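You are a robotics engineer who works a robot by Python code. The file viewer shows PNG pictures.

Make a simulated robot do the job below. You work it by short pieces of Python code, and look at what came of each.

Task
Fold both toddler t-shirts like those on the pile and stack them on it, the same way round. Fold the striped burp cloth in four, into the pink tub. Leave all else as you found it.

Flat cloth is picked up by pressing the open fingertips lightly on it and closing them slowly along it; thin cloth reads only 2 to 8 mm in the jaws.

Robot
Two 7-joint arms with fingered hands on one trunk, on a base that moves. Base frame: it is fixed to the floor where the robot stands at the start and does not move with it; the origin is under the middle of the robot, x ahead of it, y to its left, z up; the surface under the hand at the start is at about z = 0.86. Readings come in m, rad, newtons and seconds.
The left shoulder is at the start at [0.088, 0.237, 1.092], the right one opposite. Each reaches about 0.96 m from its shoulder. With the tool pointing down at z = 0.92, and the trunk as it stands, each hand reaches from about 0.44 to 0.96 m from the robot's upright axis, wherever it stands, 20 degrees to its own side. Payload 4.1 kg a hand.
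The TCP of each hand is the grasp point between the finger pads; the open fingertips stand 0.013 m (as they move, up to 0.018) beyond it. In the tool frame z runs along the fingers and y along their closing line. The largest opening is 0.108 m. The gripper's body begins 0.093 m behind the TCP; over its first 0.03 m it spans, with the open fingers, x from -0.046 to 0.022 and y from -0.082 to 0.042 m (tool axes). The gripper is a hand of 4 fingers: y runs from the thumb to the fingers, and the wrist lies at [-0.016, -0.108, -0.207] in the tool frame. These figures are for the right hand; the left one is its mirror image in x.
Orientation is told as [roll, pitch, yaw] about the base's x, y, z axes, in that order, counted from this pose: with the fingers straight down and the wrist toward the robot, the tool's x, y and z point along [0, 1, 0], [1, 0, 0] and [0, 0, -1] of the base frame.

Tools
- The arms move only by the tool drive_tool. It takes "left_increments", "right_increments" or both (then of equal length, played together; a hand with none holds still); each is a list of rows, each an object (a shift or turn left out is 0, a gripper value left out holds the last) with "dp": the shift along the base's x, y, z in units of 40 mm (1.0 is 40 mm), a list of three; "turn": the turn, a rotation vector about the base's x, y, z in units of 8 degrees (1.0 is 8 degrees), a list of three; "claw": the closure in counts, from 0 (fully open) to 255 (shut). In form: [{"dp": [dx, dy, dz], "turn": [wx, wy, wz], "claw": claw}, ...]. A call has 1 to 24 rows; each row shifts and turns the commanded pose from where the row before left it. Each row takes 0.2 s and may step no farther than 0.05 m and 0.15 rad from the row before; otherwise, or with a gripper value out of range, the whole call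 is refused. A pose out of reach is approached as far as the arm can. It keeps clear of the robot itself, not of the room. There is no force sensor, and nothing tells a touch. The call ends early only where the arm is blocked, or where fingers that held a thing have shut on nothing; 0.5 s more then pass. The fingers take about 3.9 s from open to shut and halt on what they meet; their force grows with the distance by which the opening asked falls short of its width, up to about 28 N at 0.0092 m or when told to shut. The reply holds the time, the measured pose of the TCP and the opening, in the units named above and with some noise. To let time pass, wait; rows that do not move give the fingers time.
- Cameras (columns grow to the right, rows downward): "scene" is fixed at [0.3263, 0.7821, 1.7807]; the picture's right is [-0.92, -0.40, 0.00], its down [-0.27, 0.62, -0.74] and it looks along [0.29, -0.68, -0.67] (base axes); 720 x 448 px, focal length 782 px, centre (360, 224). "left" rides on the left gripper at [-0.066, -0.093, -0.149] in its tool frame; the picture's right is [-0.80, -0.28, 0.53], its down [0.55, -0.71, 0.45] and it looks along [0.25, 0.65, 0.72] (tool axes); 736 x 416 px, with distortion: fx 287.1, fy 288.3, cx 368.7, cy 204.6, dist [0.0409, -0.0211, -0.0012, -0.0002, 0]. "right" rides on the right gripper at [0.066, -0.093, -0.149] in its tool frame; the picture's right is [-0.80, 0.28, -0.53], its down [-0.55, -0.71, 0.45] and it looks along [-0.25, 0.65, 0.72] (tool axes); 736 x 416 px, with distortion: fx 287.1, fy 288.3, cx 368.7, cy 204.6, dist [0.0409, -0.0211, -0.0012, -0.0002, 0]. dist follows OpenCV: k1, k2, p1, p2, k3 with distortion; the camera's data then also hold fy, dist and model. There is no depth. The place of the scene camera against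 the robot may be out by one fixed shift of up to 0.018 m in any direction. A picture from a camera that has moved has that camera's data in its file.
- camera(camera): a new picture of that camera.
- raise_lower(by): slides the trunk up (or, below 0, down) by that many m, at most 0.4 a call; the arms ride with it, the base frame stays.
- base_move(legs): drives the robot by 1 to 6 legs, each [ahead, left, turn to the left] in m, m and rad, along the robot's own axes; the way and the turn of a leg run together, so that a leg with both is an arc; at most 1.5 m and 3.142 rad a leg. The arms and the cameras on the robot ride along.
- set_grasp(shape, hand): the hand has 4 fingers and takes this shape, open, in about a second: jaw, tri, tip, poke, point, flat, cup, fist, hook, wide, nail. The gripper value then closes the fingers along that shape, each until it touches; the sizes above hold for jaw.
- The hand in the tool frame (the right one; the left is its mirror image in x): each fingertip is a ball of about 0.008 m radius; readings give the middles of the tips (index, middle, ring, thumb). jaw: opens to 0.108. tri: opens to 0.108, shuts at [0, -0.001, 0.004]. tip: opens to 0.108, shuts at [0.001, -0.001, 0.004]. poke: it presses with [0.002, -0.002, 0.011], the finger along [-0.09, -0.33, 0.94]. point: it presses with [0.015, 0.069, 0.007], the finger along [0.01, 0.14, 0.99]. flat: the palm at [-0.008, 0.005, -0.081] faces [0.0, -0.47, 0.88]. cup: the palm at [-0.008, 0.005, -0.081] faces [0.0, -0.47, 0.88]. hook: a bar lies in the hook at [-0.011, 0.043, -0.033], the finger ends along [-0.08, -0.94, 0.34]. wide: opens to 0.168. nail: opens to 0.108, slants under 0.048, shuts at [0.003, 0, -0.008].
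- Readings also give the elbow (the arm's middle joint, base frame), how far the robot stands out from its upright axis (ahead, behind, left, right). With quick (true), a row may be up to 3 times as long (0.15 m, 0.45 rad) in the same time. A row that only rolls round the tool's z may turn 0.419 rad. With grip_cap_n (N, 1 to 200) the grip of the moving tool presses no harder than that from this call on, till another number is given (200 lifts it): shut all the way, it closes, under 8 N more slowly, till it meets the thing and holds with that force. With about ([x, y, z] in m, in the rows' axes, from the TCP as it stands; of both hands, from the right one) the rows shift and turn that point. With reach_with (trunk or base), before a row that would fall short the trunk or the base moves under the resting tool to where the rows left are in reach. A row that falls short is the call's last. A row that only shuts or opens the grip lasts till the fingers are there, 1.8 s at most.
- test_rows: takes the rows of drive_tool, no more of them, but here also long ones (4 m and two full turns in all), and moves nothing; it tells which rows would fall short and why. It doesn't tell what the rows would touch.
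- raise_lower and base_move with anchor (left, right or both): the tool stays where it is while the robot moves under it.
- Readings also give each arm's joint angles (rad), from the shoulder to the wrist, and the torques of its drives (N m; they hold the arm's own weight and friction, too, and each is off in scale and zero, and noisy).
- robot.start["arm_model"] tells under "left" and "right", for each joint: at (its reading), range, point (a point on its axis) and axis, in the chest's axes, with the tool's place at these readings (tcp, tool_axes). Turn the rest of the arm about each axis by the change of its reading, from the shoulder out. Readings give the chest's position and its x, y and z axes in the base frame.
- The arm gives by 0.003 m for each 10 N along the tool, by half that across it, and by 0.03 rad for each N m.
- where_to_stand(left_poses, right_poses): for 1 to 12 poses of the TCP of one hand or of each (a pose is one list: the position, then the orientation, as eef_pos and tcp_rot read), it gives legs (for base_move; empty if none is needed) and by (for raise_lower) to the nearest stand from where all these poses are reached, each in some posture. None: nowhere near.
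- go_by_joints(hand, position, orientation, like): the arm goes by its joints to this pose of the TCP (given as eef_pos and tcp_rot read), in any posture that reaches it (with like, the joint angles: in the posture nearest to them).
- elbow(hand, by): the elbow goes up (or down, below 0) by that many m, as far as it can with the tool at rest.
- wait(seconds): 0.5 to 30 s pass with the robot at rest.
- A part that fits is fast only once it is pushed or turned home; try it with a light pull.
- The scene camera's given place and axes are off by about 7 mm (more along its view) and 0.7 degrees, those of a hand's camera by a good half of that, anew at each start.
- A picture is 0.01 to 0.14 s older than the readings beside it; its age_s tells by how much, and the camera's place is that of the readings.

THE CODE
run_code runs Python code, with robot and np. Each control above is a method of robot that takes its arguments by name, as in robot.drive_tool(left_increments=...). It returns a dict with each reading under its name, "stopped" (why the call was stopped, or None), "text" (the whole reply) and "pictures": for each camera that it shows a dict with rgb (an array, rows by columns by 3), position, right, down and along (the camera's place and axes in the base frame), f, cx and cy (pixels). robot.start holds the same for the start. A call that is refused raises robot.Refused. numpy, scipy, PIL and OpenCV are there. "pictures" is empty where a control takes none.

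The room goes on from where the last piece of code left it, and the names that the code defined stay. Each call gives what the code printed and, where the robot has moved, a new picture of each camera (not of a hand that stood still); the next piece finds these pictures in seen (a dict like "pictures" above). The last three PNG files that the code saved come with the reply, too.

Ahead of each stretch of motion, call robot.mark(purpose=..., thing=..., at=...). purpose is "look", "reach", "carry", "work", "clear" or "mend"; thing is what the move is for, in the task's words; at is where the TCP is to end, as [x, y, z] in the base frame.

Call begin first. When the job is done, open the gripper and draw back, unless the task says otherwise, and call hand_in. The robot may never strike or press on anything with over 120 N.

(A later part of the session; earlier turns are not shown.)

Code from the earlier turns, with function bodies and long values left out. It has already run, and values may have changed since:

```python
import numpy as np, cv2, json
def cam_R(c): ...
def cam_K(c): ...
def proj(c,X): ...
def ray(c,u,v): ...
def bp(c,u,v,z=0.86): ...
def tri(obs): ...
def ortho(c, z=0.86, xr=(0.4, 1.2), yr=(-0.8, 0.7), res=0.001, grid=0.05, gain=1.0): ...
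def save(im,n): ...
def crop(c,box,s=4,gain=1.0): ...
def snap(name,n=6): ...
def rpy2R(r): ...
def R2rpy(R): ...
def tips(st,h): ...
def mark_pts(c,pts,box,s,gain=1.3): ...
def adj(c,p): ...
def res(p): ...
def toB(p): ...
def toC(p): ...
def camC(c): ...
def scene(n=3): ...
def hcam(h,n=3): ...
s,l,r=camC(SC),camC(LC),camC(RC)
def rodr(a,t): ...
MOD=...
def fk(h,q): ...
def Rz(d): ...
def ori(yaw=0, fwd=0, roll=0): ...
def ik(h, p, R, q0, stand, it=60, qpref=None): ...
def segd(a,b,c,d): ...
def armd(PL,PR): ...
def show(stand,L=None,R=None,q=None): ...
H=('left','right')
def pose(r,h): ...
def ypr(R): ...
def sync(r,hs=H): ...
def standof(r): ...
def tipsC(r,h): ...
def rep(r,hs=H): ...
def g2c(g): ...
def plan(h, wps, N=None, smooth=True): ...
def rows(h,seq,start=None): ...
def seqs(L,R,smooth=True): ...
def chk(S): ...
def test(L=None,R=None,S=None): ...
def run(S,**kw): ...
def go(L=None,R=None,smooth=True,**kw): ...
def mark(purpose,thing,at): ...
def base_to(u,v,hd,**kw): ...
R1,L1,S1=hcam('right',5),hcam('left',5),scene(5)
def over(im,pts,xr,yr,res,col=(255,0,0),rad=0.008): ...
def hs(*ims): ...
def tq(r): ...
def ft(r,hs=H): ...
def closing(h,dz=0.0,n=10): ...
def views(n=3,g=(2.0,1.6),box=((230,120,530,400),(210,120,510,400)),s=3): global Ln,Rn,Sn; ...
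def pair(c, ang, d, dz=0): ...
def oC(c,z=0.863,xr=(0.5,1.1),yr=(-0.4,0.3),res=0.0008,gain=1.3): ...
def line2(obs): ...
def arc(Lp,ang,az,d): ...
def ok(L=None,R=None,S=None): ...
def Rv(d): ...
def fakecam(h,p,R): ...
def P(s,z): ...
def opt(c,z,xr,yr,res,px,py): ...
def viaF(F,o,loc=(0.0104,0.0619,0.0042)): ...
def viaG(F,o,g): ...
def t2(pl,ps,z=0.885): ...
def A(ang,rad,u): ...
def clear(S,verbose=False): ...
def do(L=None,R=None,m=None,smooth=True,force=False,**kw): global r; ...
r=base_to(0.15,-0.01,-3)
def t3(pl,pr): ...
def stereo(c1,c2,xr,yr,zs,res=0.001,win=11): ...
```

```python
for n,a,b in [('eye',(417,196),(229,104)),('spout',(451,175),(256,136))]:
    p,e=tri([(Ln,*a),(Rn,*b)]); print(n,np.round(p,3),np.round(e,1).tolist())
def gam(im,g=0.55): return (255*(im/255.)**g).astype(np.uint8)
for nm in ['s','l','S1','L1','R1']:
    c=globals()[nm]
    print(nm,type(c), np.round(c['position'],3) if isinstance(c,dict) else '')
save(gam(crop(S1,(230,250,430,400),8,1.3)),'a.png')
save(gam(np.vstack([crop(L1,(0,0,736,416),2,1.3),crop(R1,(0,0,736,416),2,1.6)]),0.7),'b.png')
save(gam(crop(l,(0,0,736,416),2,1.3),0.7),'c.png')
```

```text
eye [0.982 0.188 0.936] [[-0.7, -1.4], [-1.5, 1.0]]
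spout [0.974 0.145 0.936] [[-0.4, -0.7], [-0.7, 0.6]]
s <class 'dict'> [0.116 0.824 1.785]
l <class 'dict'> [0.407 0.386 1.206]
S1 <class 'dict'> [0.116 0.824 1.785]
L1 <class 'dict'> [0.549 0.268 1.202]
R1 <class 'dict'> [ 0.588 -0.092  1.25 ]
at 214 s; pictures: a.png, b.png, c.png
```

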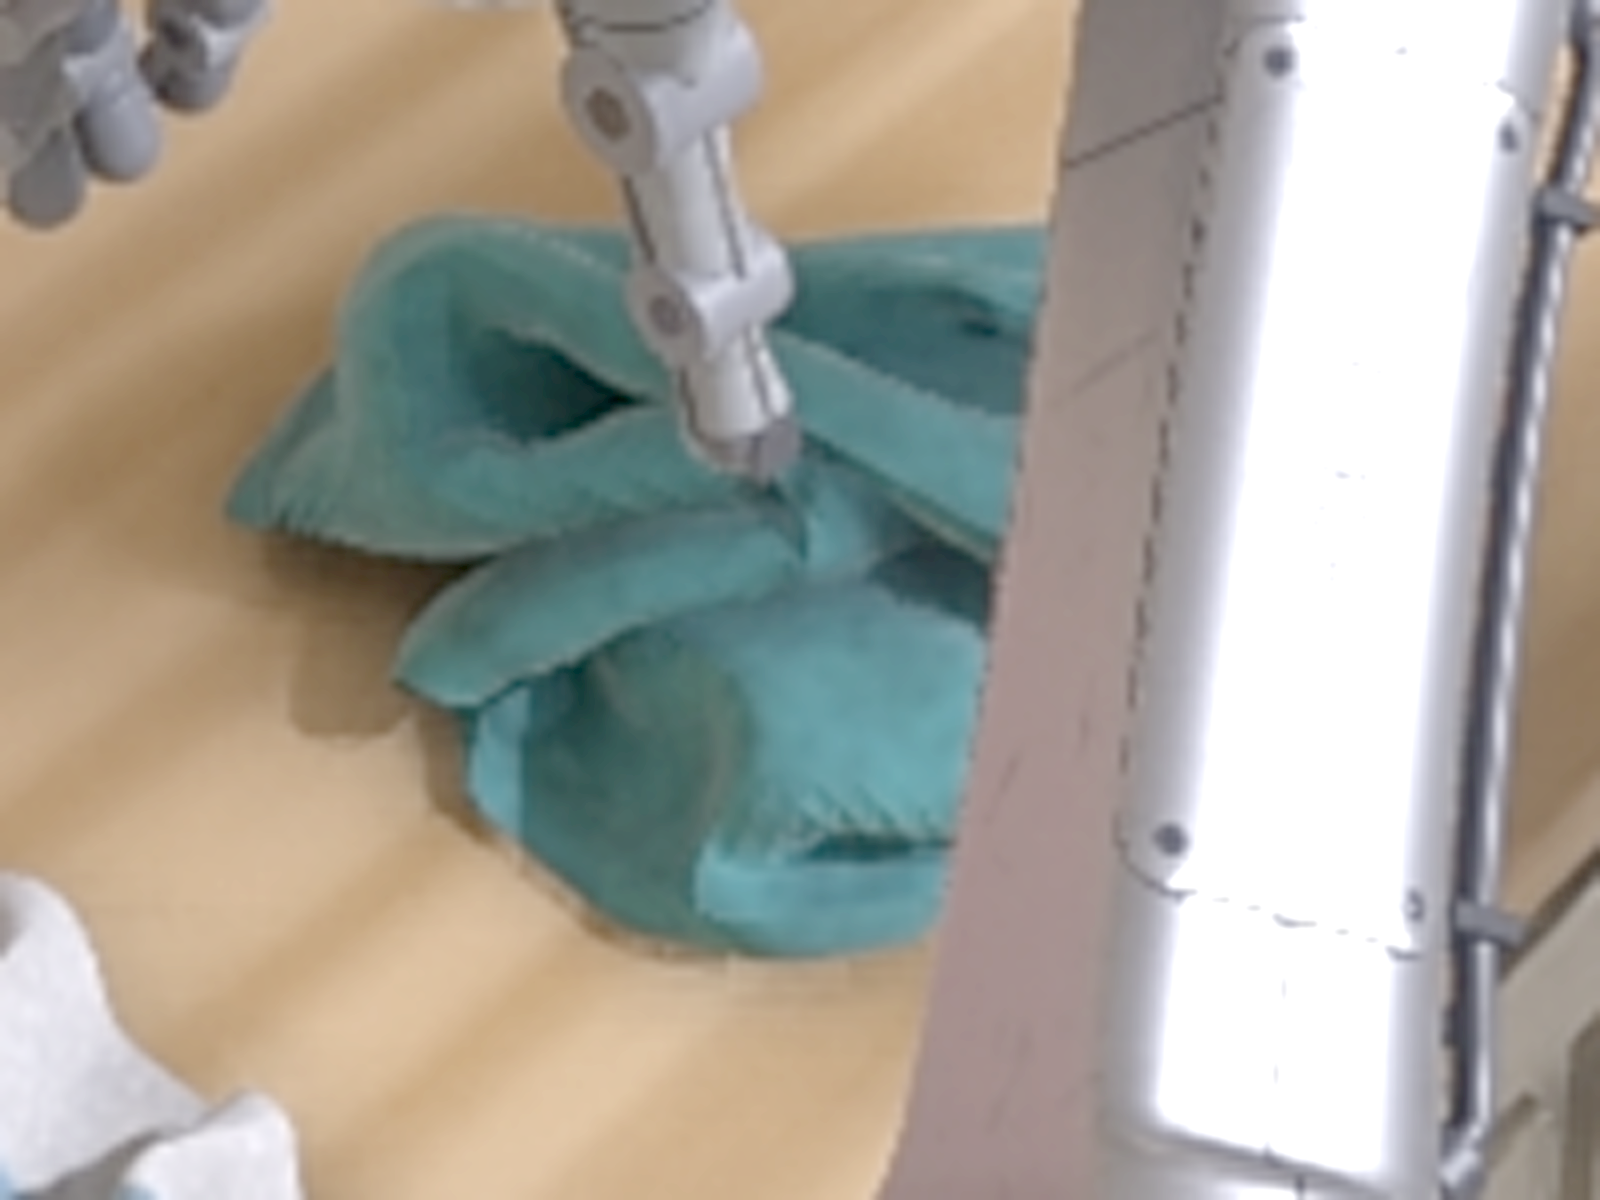

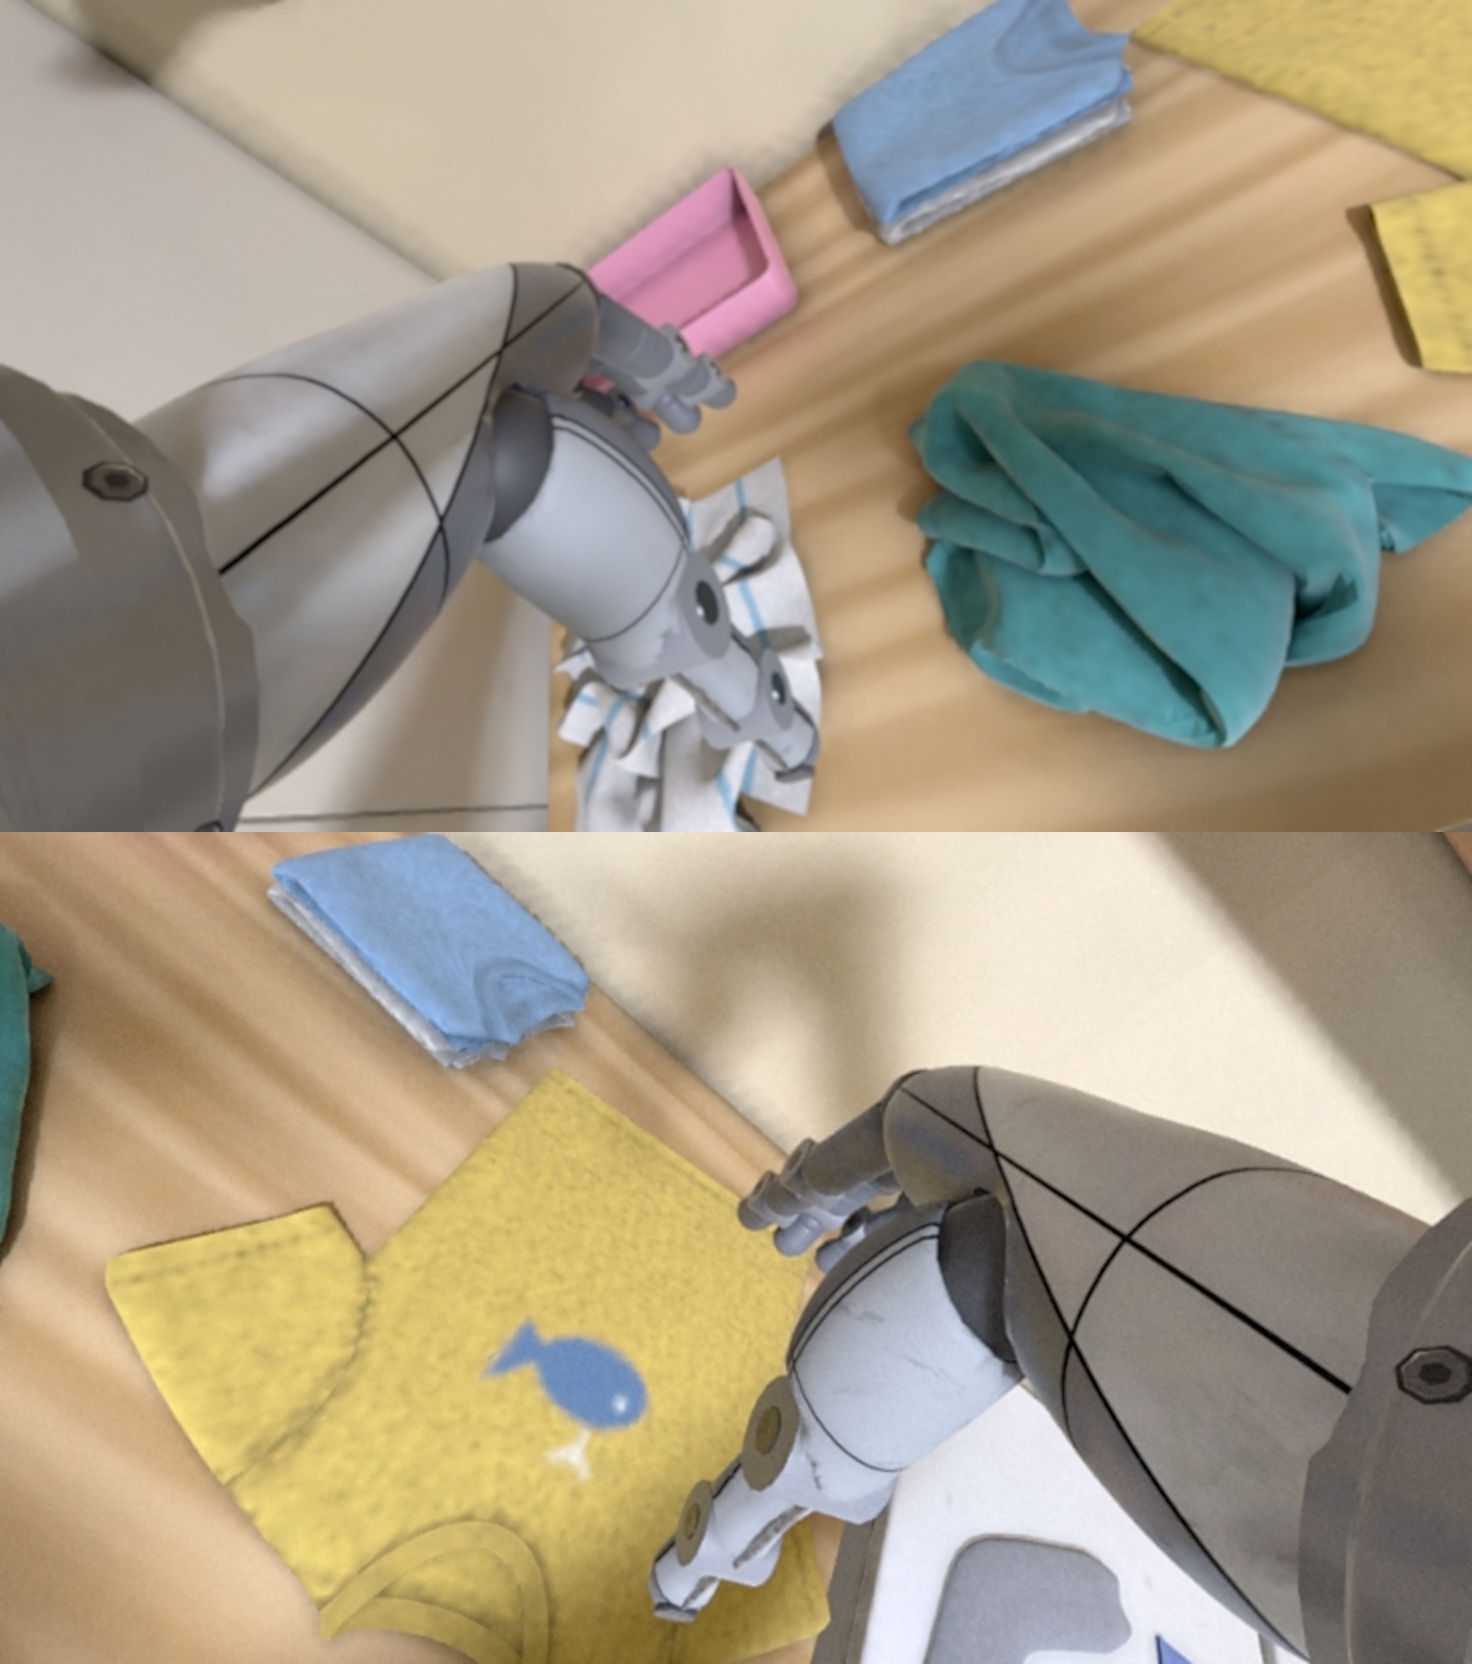

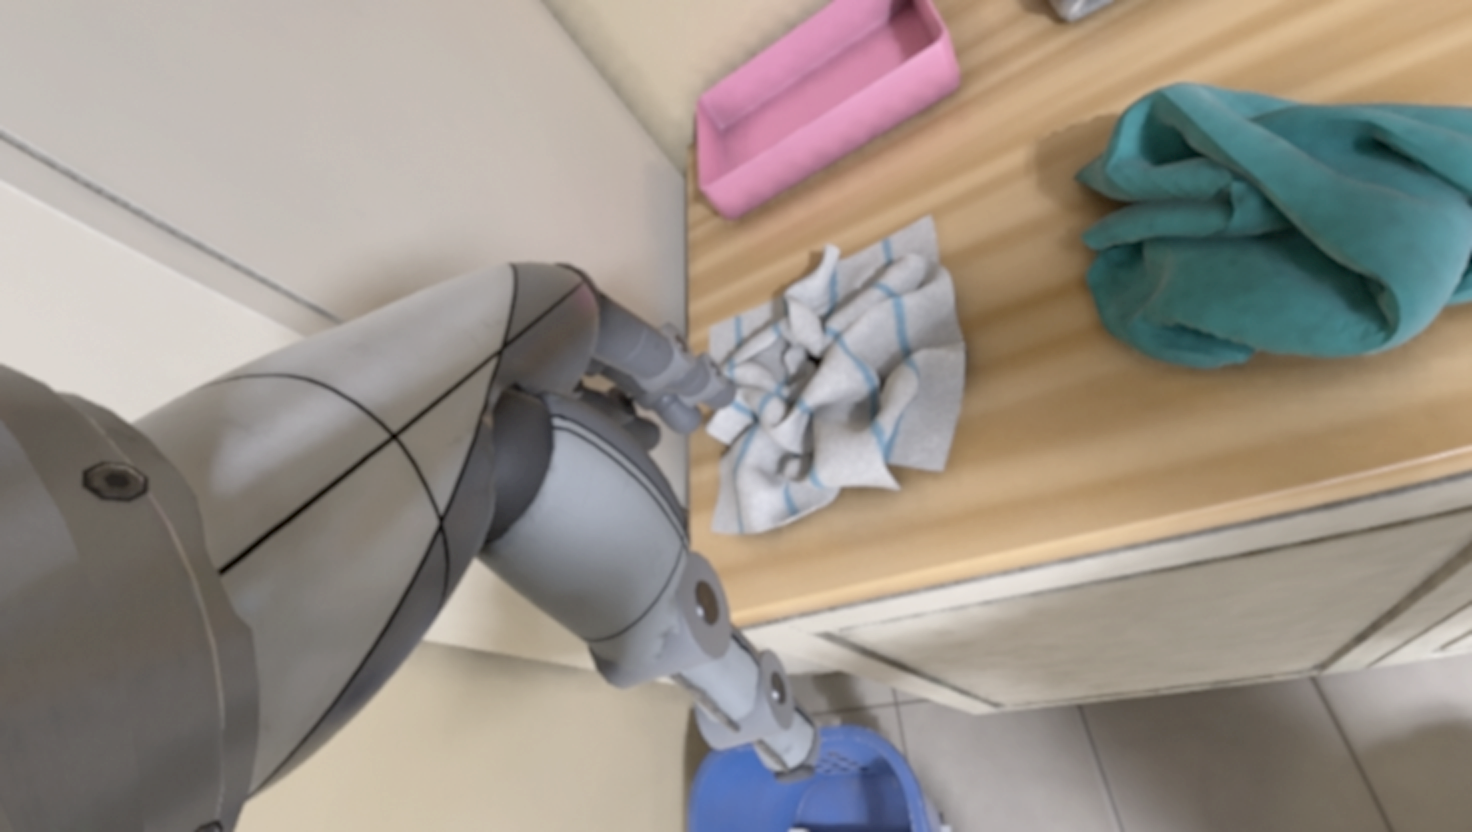

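```python
Sx=scene(40)
def enh(im,lo=2,hi=95,g=0.8):
    a=im.astype(float); m=(a[...,1]>a[...,0]*1.25)
    y=a[...,1]; l_,h_=np.percentile(y[m],[lo*0.2,99.5])
    y=np.clip((y-l_)/(h_-l_),0,1)**g*255
    out=np.repeat(y[...,None],3,2); out[~m]=a[~m]*0.8
    return out.astype(np.uint8)
save(np.vstack([enh(crop(Sx,(240,255,430,380),7,1.0)),enh(crop(s,(240,255,430,380),7,1.0))]),'a.png')
save(enh(crop(L1,(440,160,736,390),6,1.0)),'b.png')
save(enh(crop(l,(520,20,736,200),6,1.0)),'c.png')
```

```text
at 214 s; pictures: a.png, b.png, c.png
```

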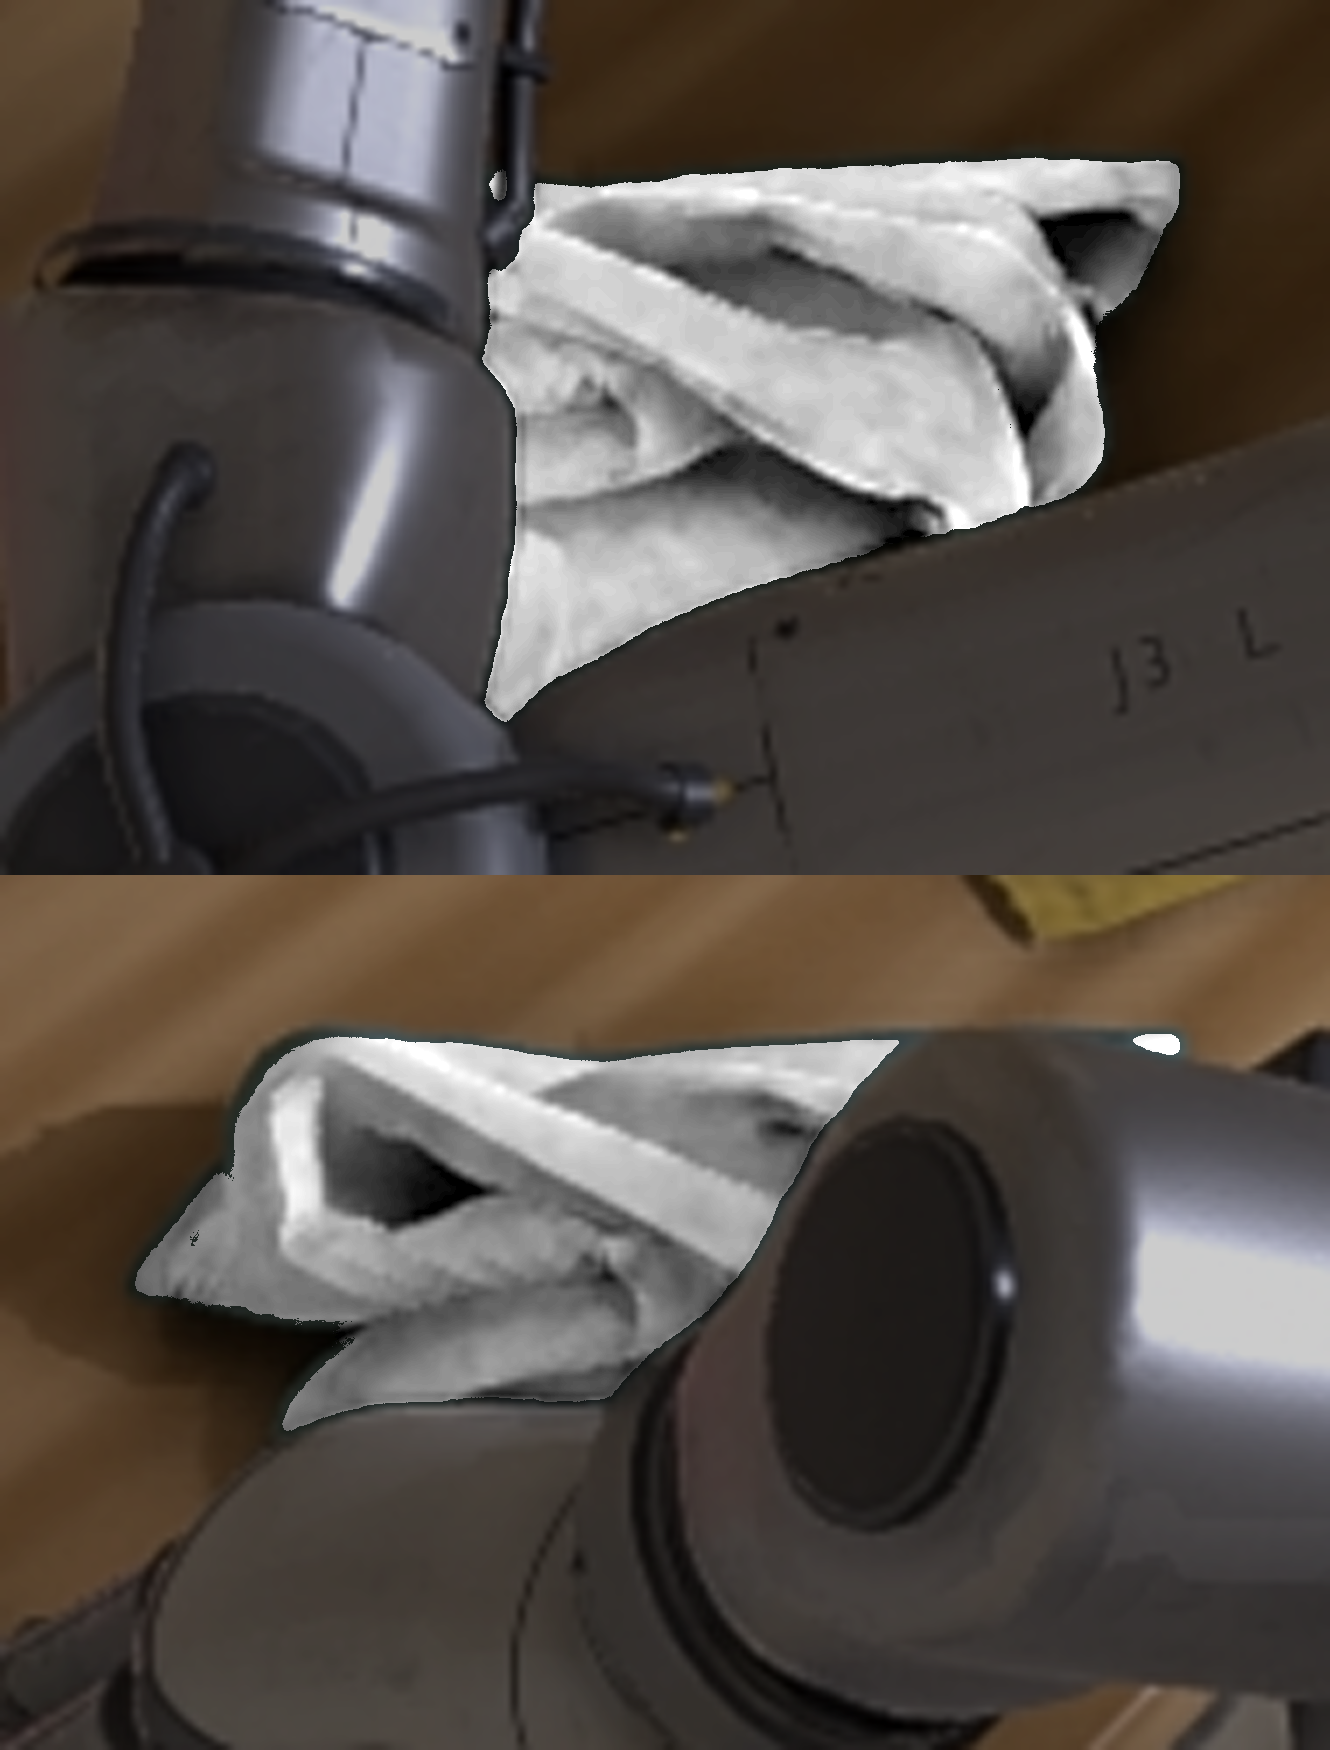

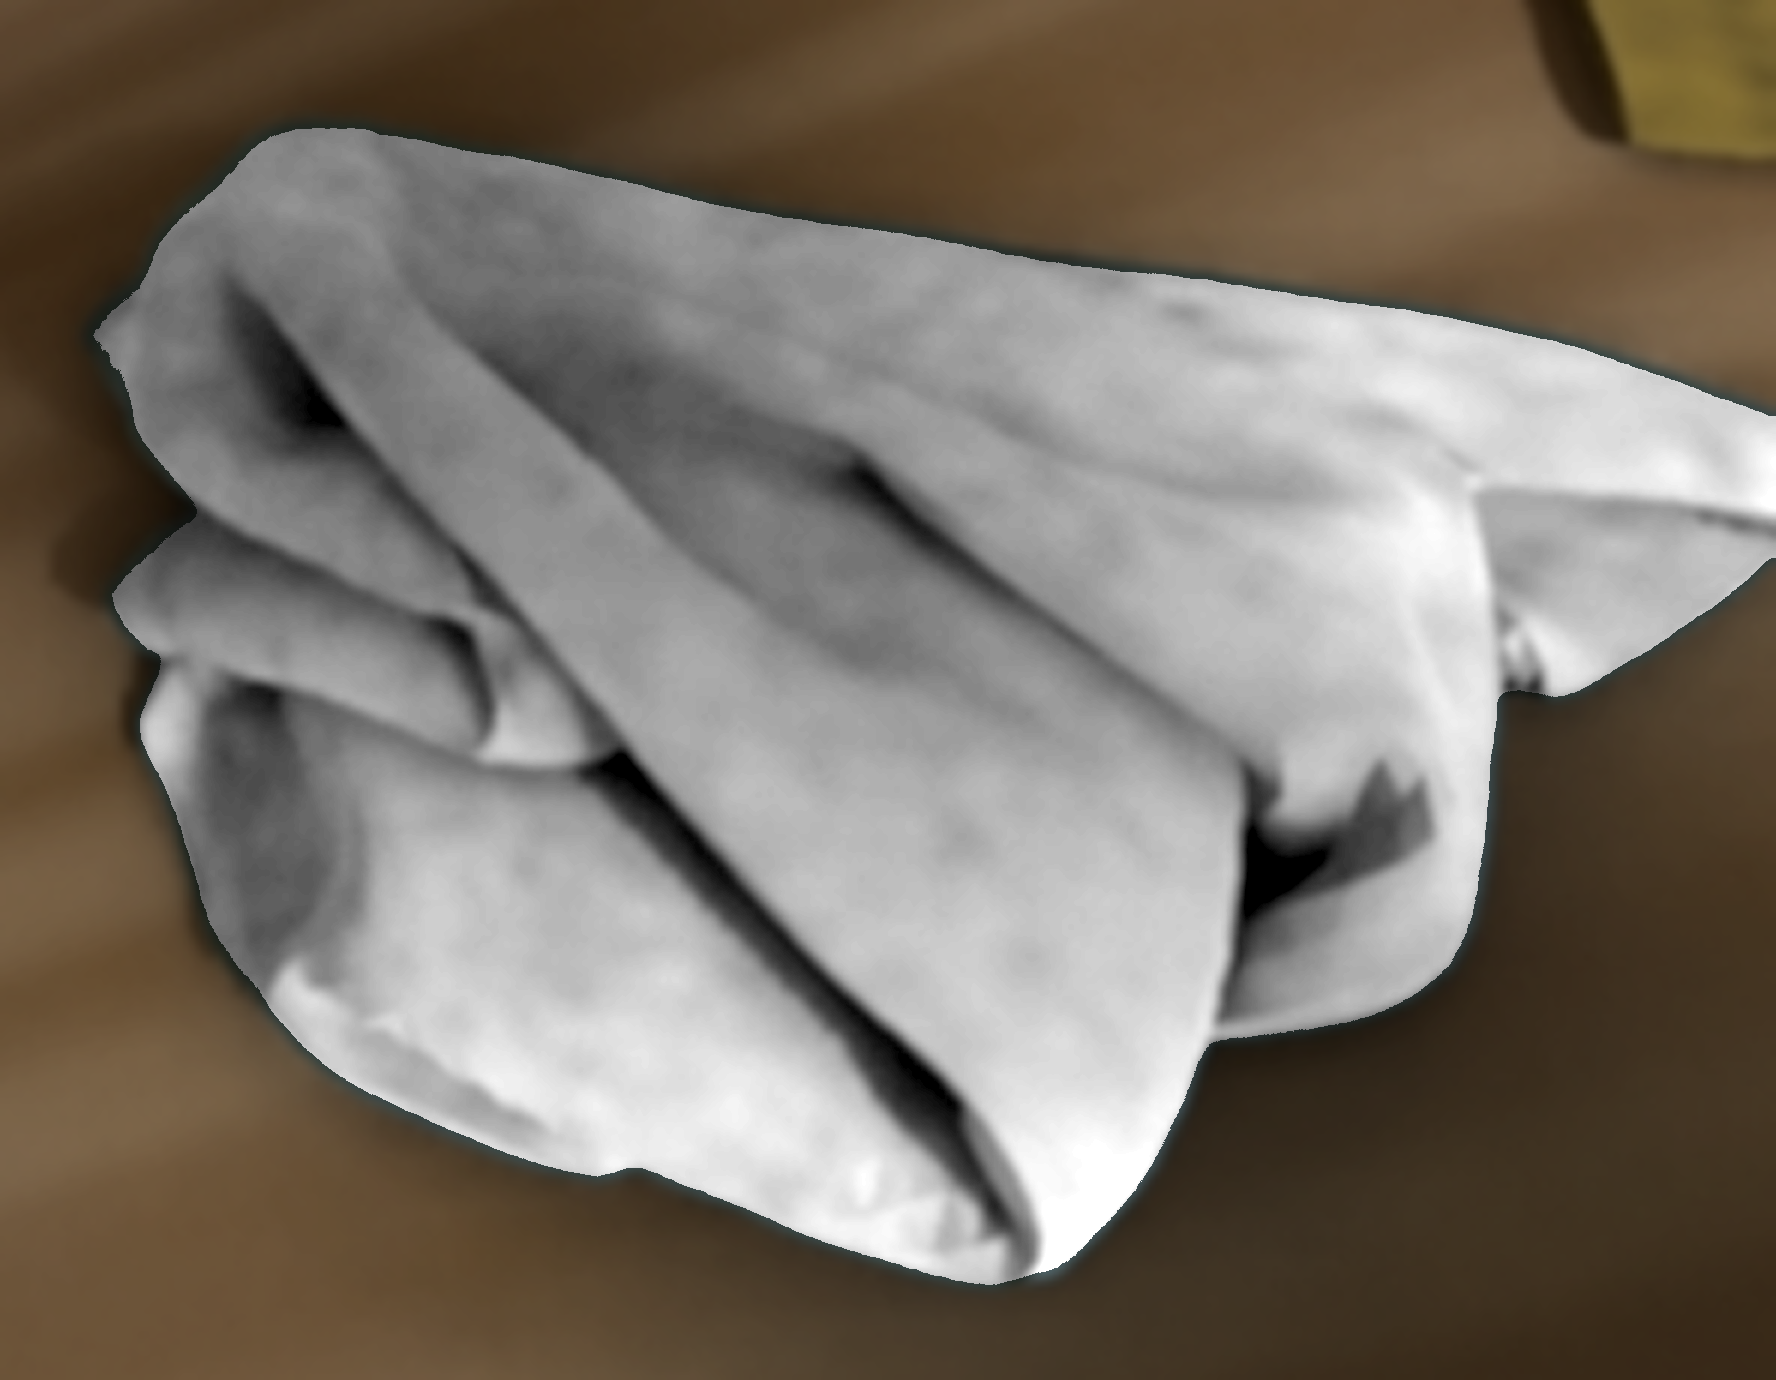

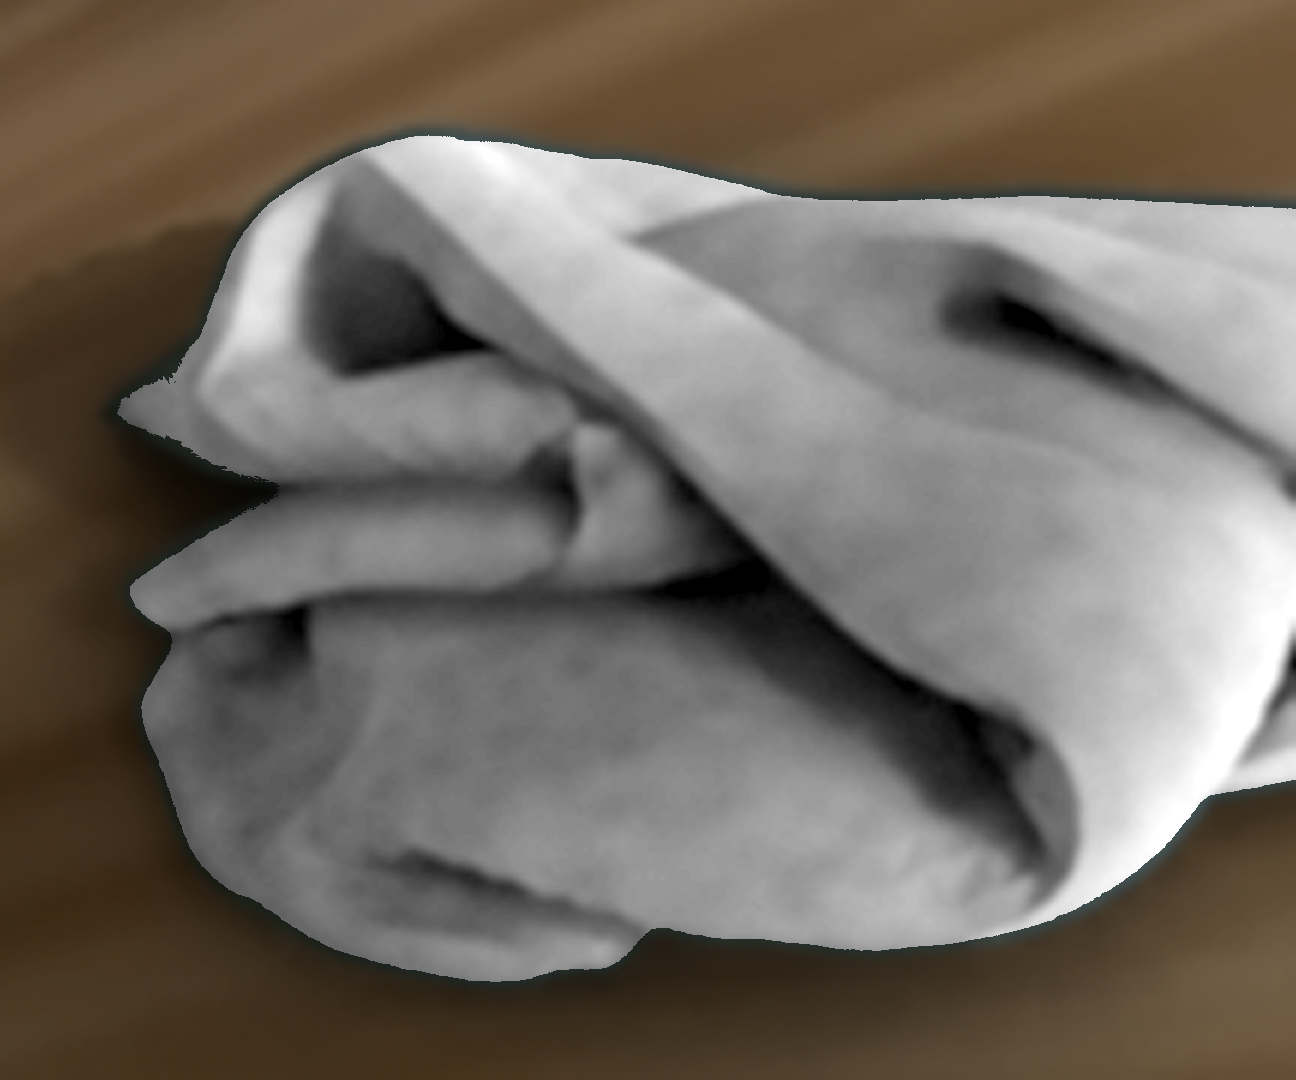

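```python
qn={h:np.array(r[h+'_joint angles']) for h in H}
for st in [(0.06,0.0,0,1.19),(0.04,0.02,0,1.25),(0.06,0.05,5,1.25)]:
    print(st)
    q=show(st,((0.70,0.30,1.05),(-15,5,0)),((0.66,0.02,1.0),(10,0,0)),qn)
    q=show(st,None,((0.62,0.11,0.872),(25,3,0)),q)
    q=show(st,None,((0.66,-0.05,1.38),(15,35,0)),q)
    q=show(st,((0.62,0.11,0.872),(-40,3,0)),None,q)
    q=show(st,((0.66,0.1,1.38),(-20,40,0)),None,q)
print(MOD['right']['rng'])
```

```text
(0.06, 0.0, 0, 1.19)
  left ((0.7, 0.3, 1.05), (-15, 5, 0)) err 0.000 0.0 [ 0.78  1.18 -0.54  2.12  1.02 -1.3   0.73] elbow [0.34 0.56 1.13] wrist [0.58 0.35 1.25]
  right ((0.66, 0.02, 1.0), (10, 0, 0)) err 0.000 0.0 [ 1.72  0.7  -1.51  1.74 -1.99  1.18 -1.77] elbow [ 0.51 -0.33  1.3 ] wrist [ 0.56 -0.01  1.21]
   dist [0.37 0.36 0.35 0.29]
  right ((0.62, 0.11, 0.872), (25, 3, 0)) err 0.000 0.0 [ 1.62  0.43 -1.64  1.69 -2.28  1.   -1.66] elbow [ 0.53 -0.25  1.23] wrist [0.52 0.05 1.07]
  right ((0.66, -0.05, 1.38), (15, 35, 0)) err 0.000 0.0 [ 2.06  1.13 -1.2   1.86 -1.96  1.19 -2.02] elbow [ 0.39 -0.44  1.44] wrist [ 0.46 -0.12  1.49]
  left ((0.62, 0.11, 0.872), (-40, 3, 0)) err 0.000 0.0 [ 0.69  0.88 -0.95  2.21  0.67 -1.14  0.67] elbow [0.37 0.49 1.02] wrist [0.54 0.2  1.07]
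  left ((0.66, 0.1, 1.38), (-20, 40, 0)) err 0.000 0.0 [ 1.45  1.03 -0.63  2.27  0.83 -1.44  1.13] elbow [0.44 0.47 1.27] wrist [0.46 0.19 1.47]
(0.04, 0.02, 0, 1.25)
  left ((0.7, 0.3, 1.05), (-15, 5, 0)) err 0.000 0.0 [ 0.73  1.07 -0.62  2.06  0.87 -1.25  0.73] elbow [0.33 0.56 1.14] wrist [0.58 0.35 1.25]
  right ((0.66, 0.02, 1.0), (10, 0, 0)) err 0.000 0.0 [ 1.61  0.69 -1.54  1.7  -2.1   1.11 -1.78] elbow [ 0.49 -0.32  1.32] wrist [ 0.56 -0.01  1.21]
   dist [0.37 0.36 0.35 0.29]
  right ((0.62, 0.11, 0.872), (25, 3, 0)) err 0.000 0.0 [ 1.49  0.43 -1.67  1.61 -2.39  0.94 -1.7 ] elbow [ 0.51 -0.24  1.24] wrist [0.52 0.05 1.07]
  right ((0.66, -0.05, 1.38), (15, 35, 0)) err 0.000 0.0 [ 1.94  1.16 -1.21  1.95 -2.08  1.13 -1.96] elbow [ 0.37 -0.44  1.46] wrist [ 0.46 -0.12  1.49]
  left ((0.62, 0.11, 0.872), (-40, 3, 0)) err 0.000 0.0 [ 0.65  0.76 -0.99  2.05  0.58 -1.06  0.61] elbow [0.35 0.48 1.04] wrist [0.54 0.2  1.07]
  left ((0.66, 0.1, 1.38), (-20, 40, 0)) err 0.000 0.0 [ 1.32  0.92 -0.66  2.29  0.64 -1.45  1.13] elbow [0.44 0.47 1.27] wrist [0.46 0.19 1.47]
(0.06, 0.05, 5, 1.25)
  left ((0.7, 0.3, 1.05), (-15, 5, 0)) err 0.000 0.0 [ 0.84  0.95 -0.73  2.08  0.82 -1.31  0.79] elbow [0.35 0.58 1.14] wrist [0.58 0.35 1.25]
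  right ((0.66, 0.02, 1.0), (10, 0, 0)) err 0.000 0.0 [ 1.55  0.89 -1.52  1.89 -2.15  1.16 -1.71] elbow [ 0.52 -0.32  1.32] wrist [ 0.56 -0.01  1.21]
   dist [0.37 0.36 0.35 0.29]
  right ((0.62, 0.11, 0.872), (25, 3, 0)) err 0.000 0.0 [ 1.41  0.61 -1.63  1.82 -2.48  1.04 -1.64] elbow [ 0.54 -0.25  1.24] wrist [0.52 0.05 1.07]
  right ((0.66, -0.05, 1.38), (15, 35, 0)) err 0.000 0.0 [ 1.86  1.36 -1.1   2.07 -2.03  1.19 -2.  ] elbow [ 0.39 -0.44  1.44] wrist [ 0.46 -0.12  1.49]
  left ((0.62, 0.11, 0.872), (-40, 3, 0)) err 0.000 0.0 [ 0.74  0.63 -1.1   2.02  0.53 -1.09  0.66] elbow [0.36 0.49 1.03] wrist [0.54 0.2  1.07]
  left ((0.66, 0.1, 1.38), (-20, 40, 0)) err 0.000 0.0 [ 1.42  0.77 -0.76  2.26  0.6  -1.48  1.18] elbow [0.46 0.48 1.29] wrist [0.46 0.19 1.47]
[[-1.15192  2.96706]
 [-0.40143  2.56563]
 [-2.56563  2.56563]
 [ 0.03491  2.51327]
 [-2.86234  2.86234]
 [-2.00713  2.00713]
 [-3.00197  3.00197]]
at 214 s; pictures: none, as the robot has not moved
```

```python
st=(0.05,0.0,0,1.19)
def fkC(h,q,st):
    t,Rt,P,A=fk(h,q); Rc=Rz(st[2]); c=np.array([st[0],st[1],st[3]]); return np.vstack([P,t])@Rc.T+c, Rc@Rt
q1,e1,e2,P=ik('right',(0.65,0.0,1.03),ori(15,0,0),qn['left'],st); print(np.round(q1,2),e1,e2,np.round(qn['right'],2))
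PL,_=fkC('left',qn['left'],st); print('left',np.round(PL[[3,5,7]],2))
for t in np.linspace(0,1,9):
    P,Rt=fkC('right',qn['right']*(1-t)+q1*t,st); print(np.round(P[3],2),np.round(P[5],2),np.round(P[7],2),armd(PL,P))
```

```text
[ 1.28  0.68 -1.1   2.11  0.86 -1.58  1.34] 5.200728754995982e-16 1.3313939929506868e-13 [ 1.62  0.63 -1.42  1.52 -2.23  1.02 -1.92]
left [[0.37 0.51 1.07]
 [0.6  0.31 1.22]
 [0.73 0.28 1.04]]
[ 0.51 -0.32  1.26] [ 0.61 -0.01  1.18] [0.76 0.04 1.01] [0.32 0.32 0.31 0.24]
[ 0.51 -0.32  1.25] [ 0.58 -0.    1.2 ] [0.65 0.16 1.04] [0.32 0.24 0.31 0.15]
[ 0.51 -0.33  1.24] [ 0.56 -0.    1.22] [0.58 0.22 1.15] [0.32 0.12 0.32 0.1 ]
[ 0.51 -0.34  1.22] [ 0.54 -0.01  1.24] [0.59 0.22 1.26] [0.32 0.1  0.32 0.1 ]
[ 0.51 -0.34  1.21] [ 0.54 -0.01  1.25] [0.65 0.18 1.31] [0.33 0.16 0.33 0.16]
[ 0.5  -0.35  1.19] [ 0.54 -0.02  1.26] [0.71 0.13 1.29] [0.34 0.22 0.34 0.22]
[ 0.5  -0.36  1.18] [ 0.55 -0.03  1.26] [0.74 0.09 1.21] [0.35 0.27 0.35 0.24]
[ 0.5  -0.36  1.17] [ 0.55 -0.04  1.25] [0.72 0.04 1.11] [0.35 0.31 0.35 0.25]
[ 0.49 -0.37  1.15] [ 0.55 -0.04  1.24] [ 0.65 -0.    1.03] [0.36 0.34 0.36 0.29]
at 214 s; pictures: none, as the robot has not moved
```

```python
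mark('reach','teal t-shirt',(0.65,0.03,1.0))
r=base_to(0.05,0.0,0)
do(L=[(6,(0.69,0.28,1.05),(-20,3,0),0.05)],R=[(6,(0.645,0.02,1.0),(5,-3,0),0.05)],m=('reach','teal t-shirt'))
views(12)
save(gam(np.vstack([crop(Ln,(0,0,736,416),2,1.3),crop(Rn,(0,0,736,416),2,1.6)]),0.7),'h.png')
```

```text
t 215.8 stopped: None stand [ 0.049 -0.002  0.144  1.19 ]
  left [0.7448 0.2867 1.0292] [-4.8  7.9 -0.2] d [0. 0. 0.] gap 0.059 tipz [1.0222 1.0223 1.0259 1.013 ] q [ 0.78  0.96 -0.52  2.03  0.74 -1.44  0.82] elb [0.37 0.51 1.07]
  right [0.7678 0.0479 0.9993] [14.8 12.  -0.2] d [0. 0. 0.] gap 0.0587 tipz [0.9942 0.9947 0.9995 0.9804] q [ 1.62  0.62 -1.43  1.51 -2.22  1.03 -1.93] elb [ 0.52 -0.31  1.26]
t 217.5 stopped: None stand [ 0.049 -0.002  0.144  1.19 ]
  left [0.6894 0.2799 1.0507] [-20.1   3.2  -0.1] d [-0.6 -0.1  0.7] gap 0.0498 tipz [1.0404 1.0399 1.0443 1.0372] q [ 0.76  1.07 -0.43  2.14  1.05 -1.44  0.62] elb [0.35 0.54 1.09]
  right [0.6445 0.0194 1.0007] [ 4.9 -2.7  0.2] d [-0.5 -0.6  0.7] gap 0.0502 tipz [0.9884 0.9868 0.9911 0.9908] q [ 1.66  0.69 -1.41  1.76 -1.99  1.32 -1.72] elb [ 0.51 -0.33  1.28]
at 217 s; pictures: scene, right, left, h.png
```

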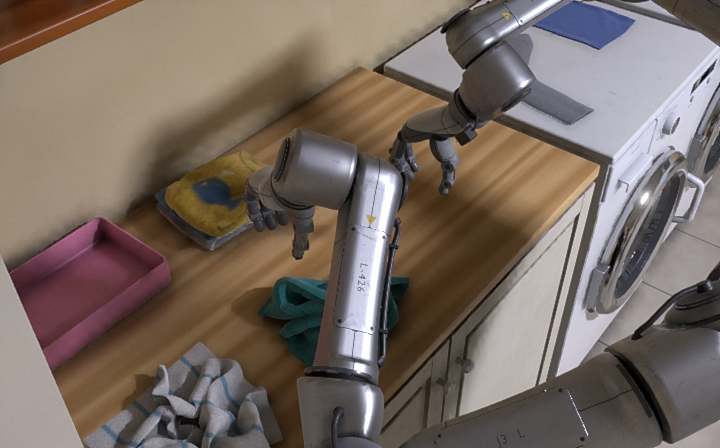

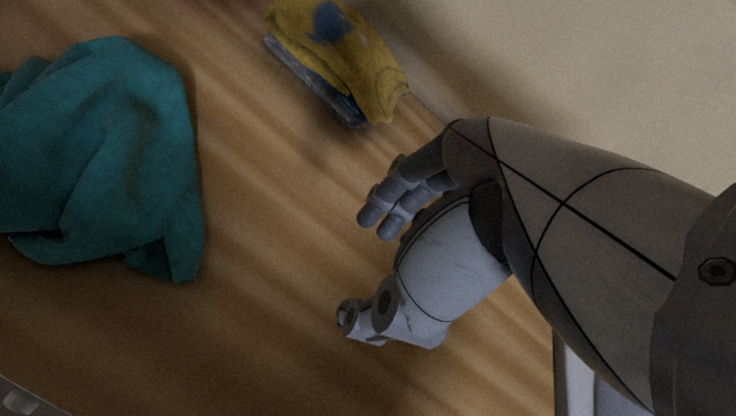

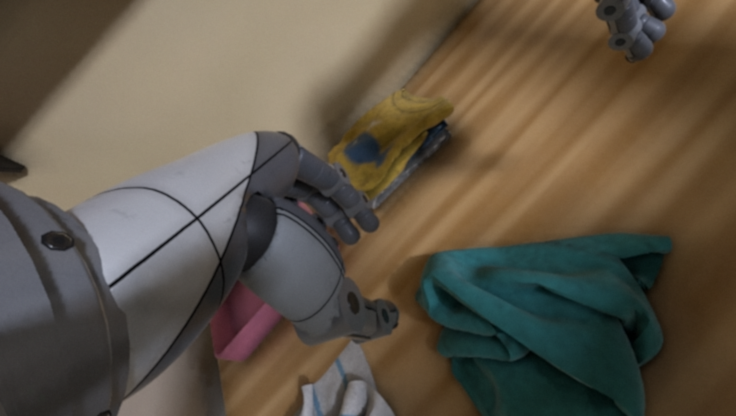

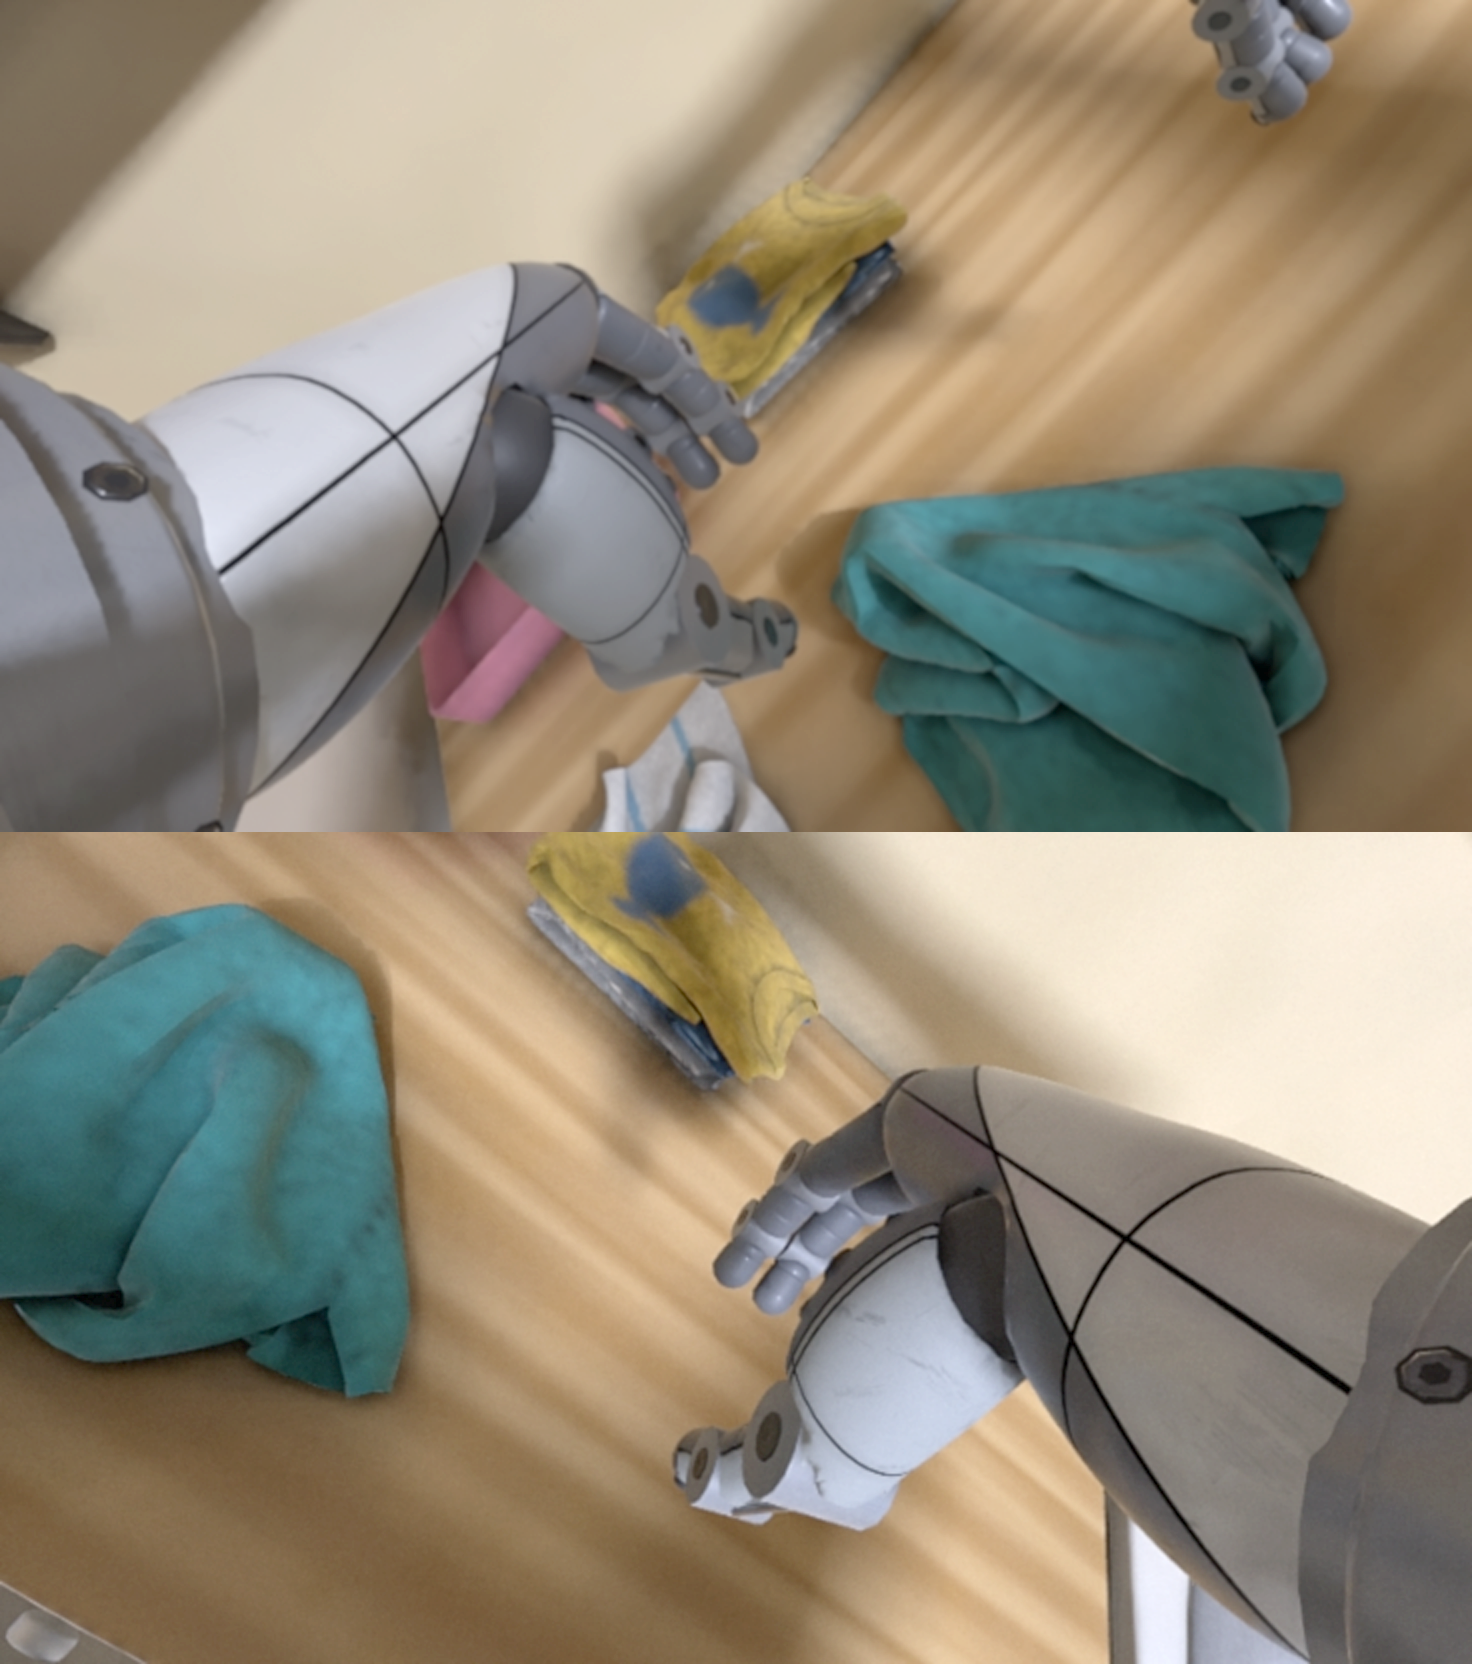

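```python
Rn=hcam('right',40); Ln=hcam('left',20)
TR0,TL0=Rn,Ln
save(enh(crop(Rn,(0,20,230,300),6,1.0)),'a.png')
save(enh(crop(Ln,(400,215,700,416),6,1.0)),'b.png')
for n,a,b in [('tip',(671,238),(194,279)),('tip2',(670,251),(174,282)),('low',(646,289),(123,261)),('armpit',(620,260),(164,239))]:
    p,e=tri([(Ln,*a),(Rn,*b)]); print(n,np.round(p,3),np.round(e,1).tolist())
```

```text
tip [0.61  0.105 0.875] [[-1.7, -1.1], [-1.5, 1.3]]
tip2 [0.604 0.115 0.872] [[1.0, 0.6], [0.8, -0.7]]
low [0.599 0.153 0.871] [[1.9, 1.3], [1.8, -1.3]]
armpit [0.625 0.143 0.878] [[0.1, 0.1], [0.0, -0.0]]
at 217 s; pictures: a.png, b.png
```

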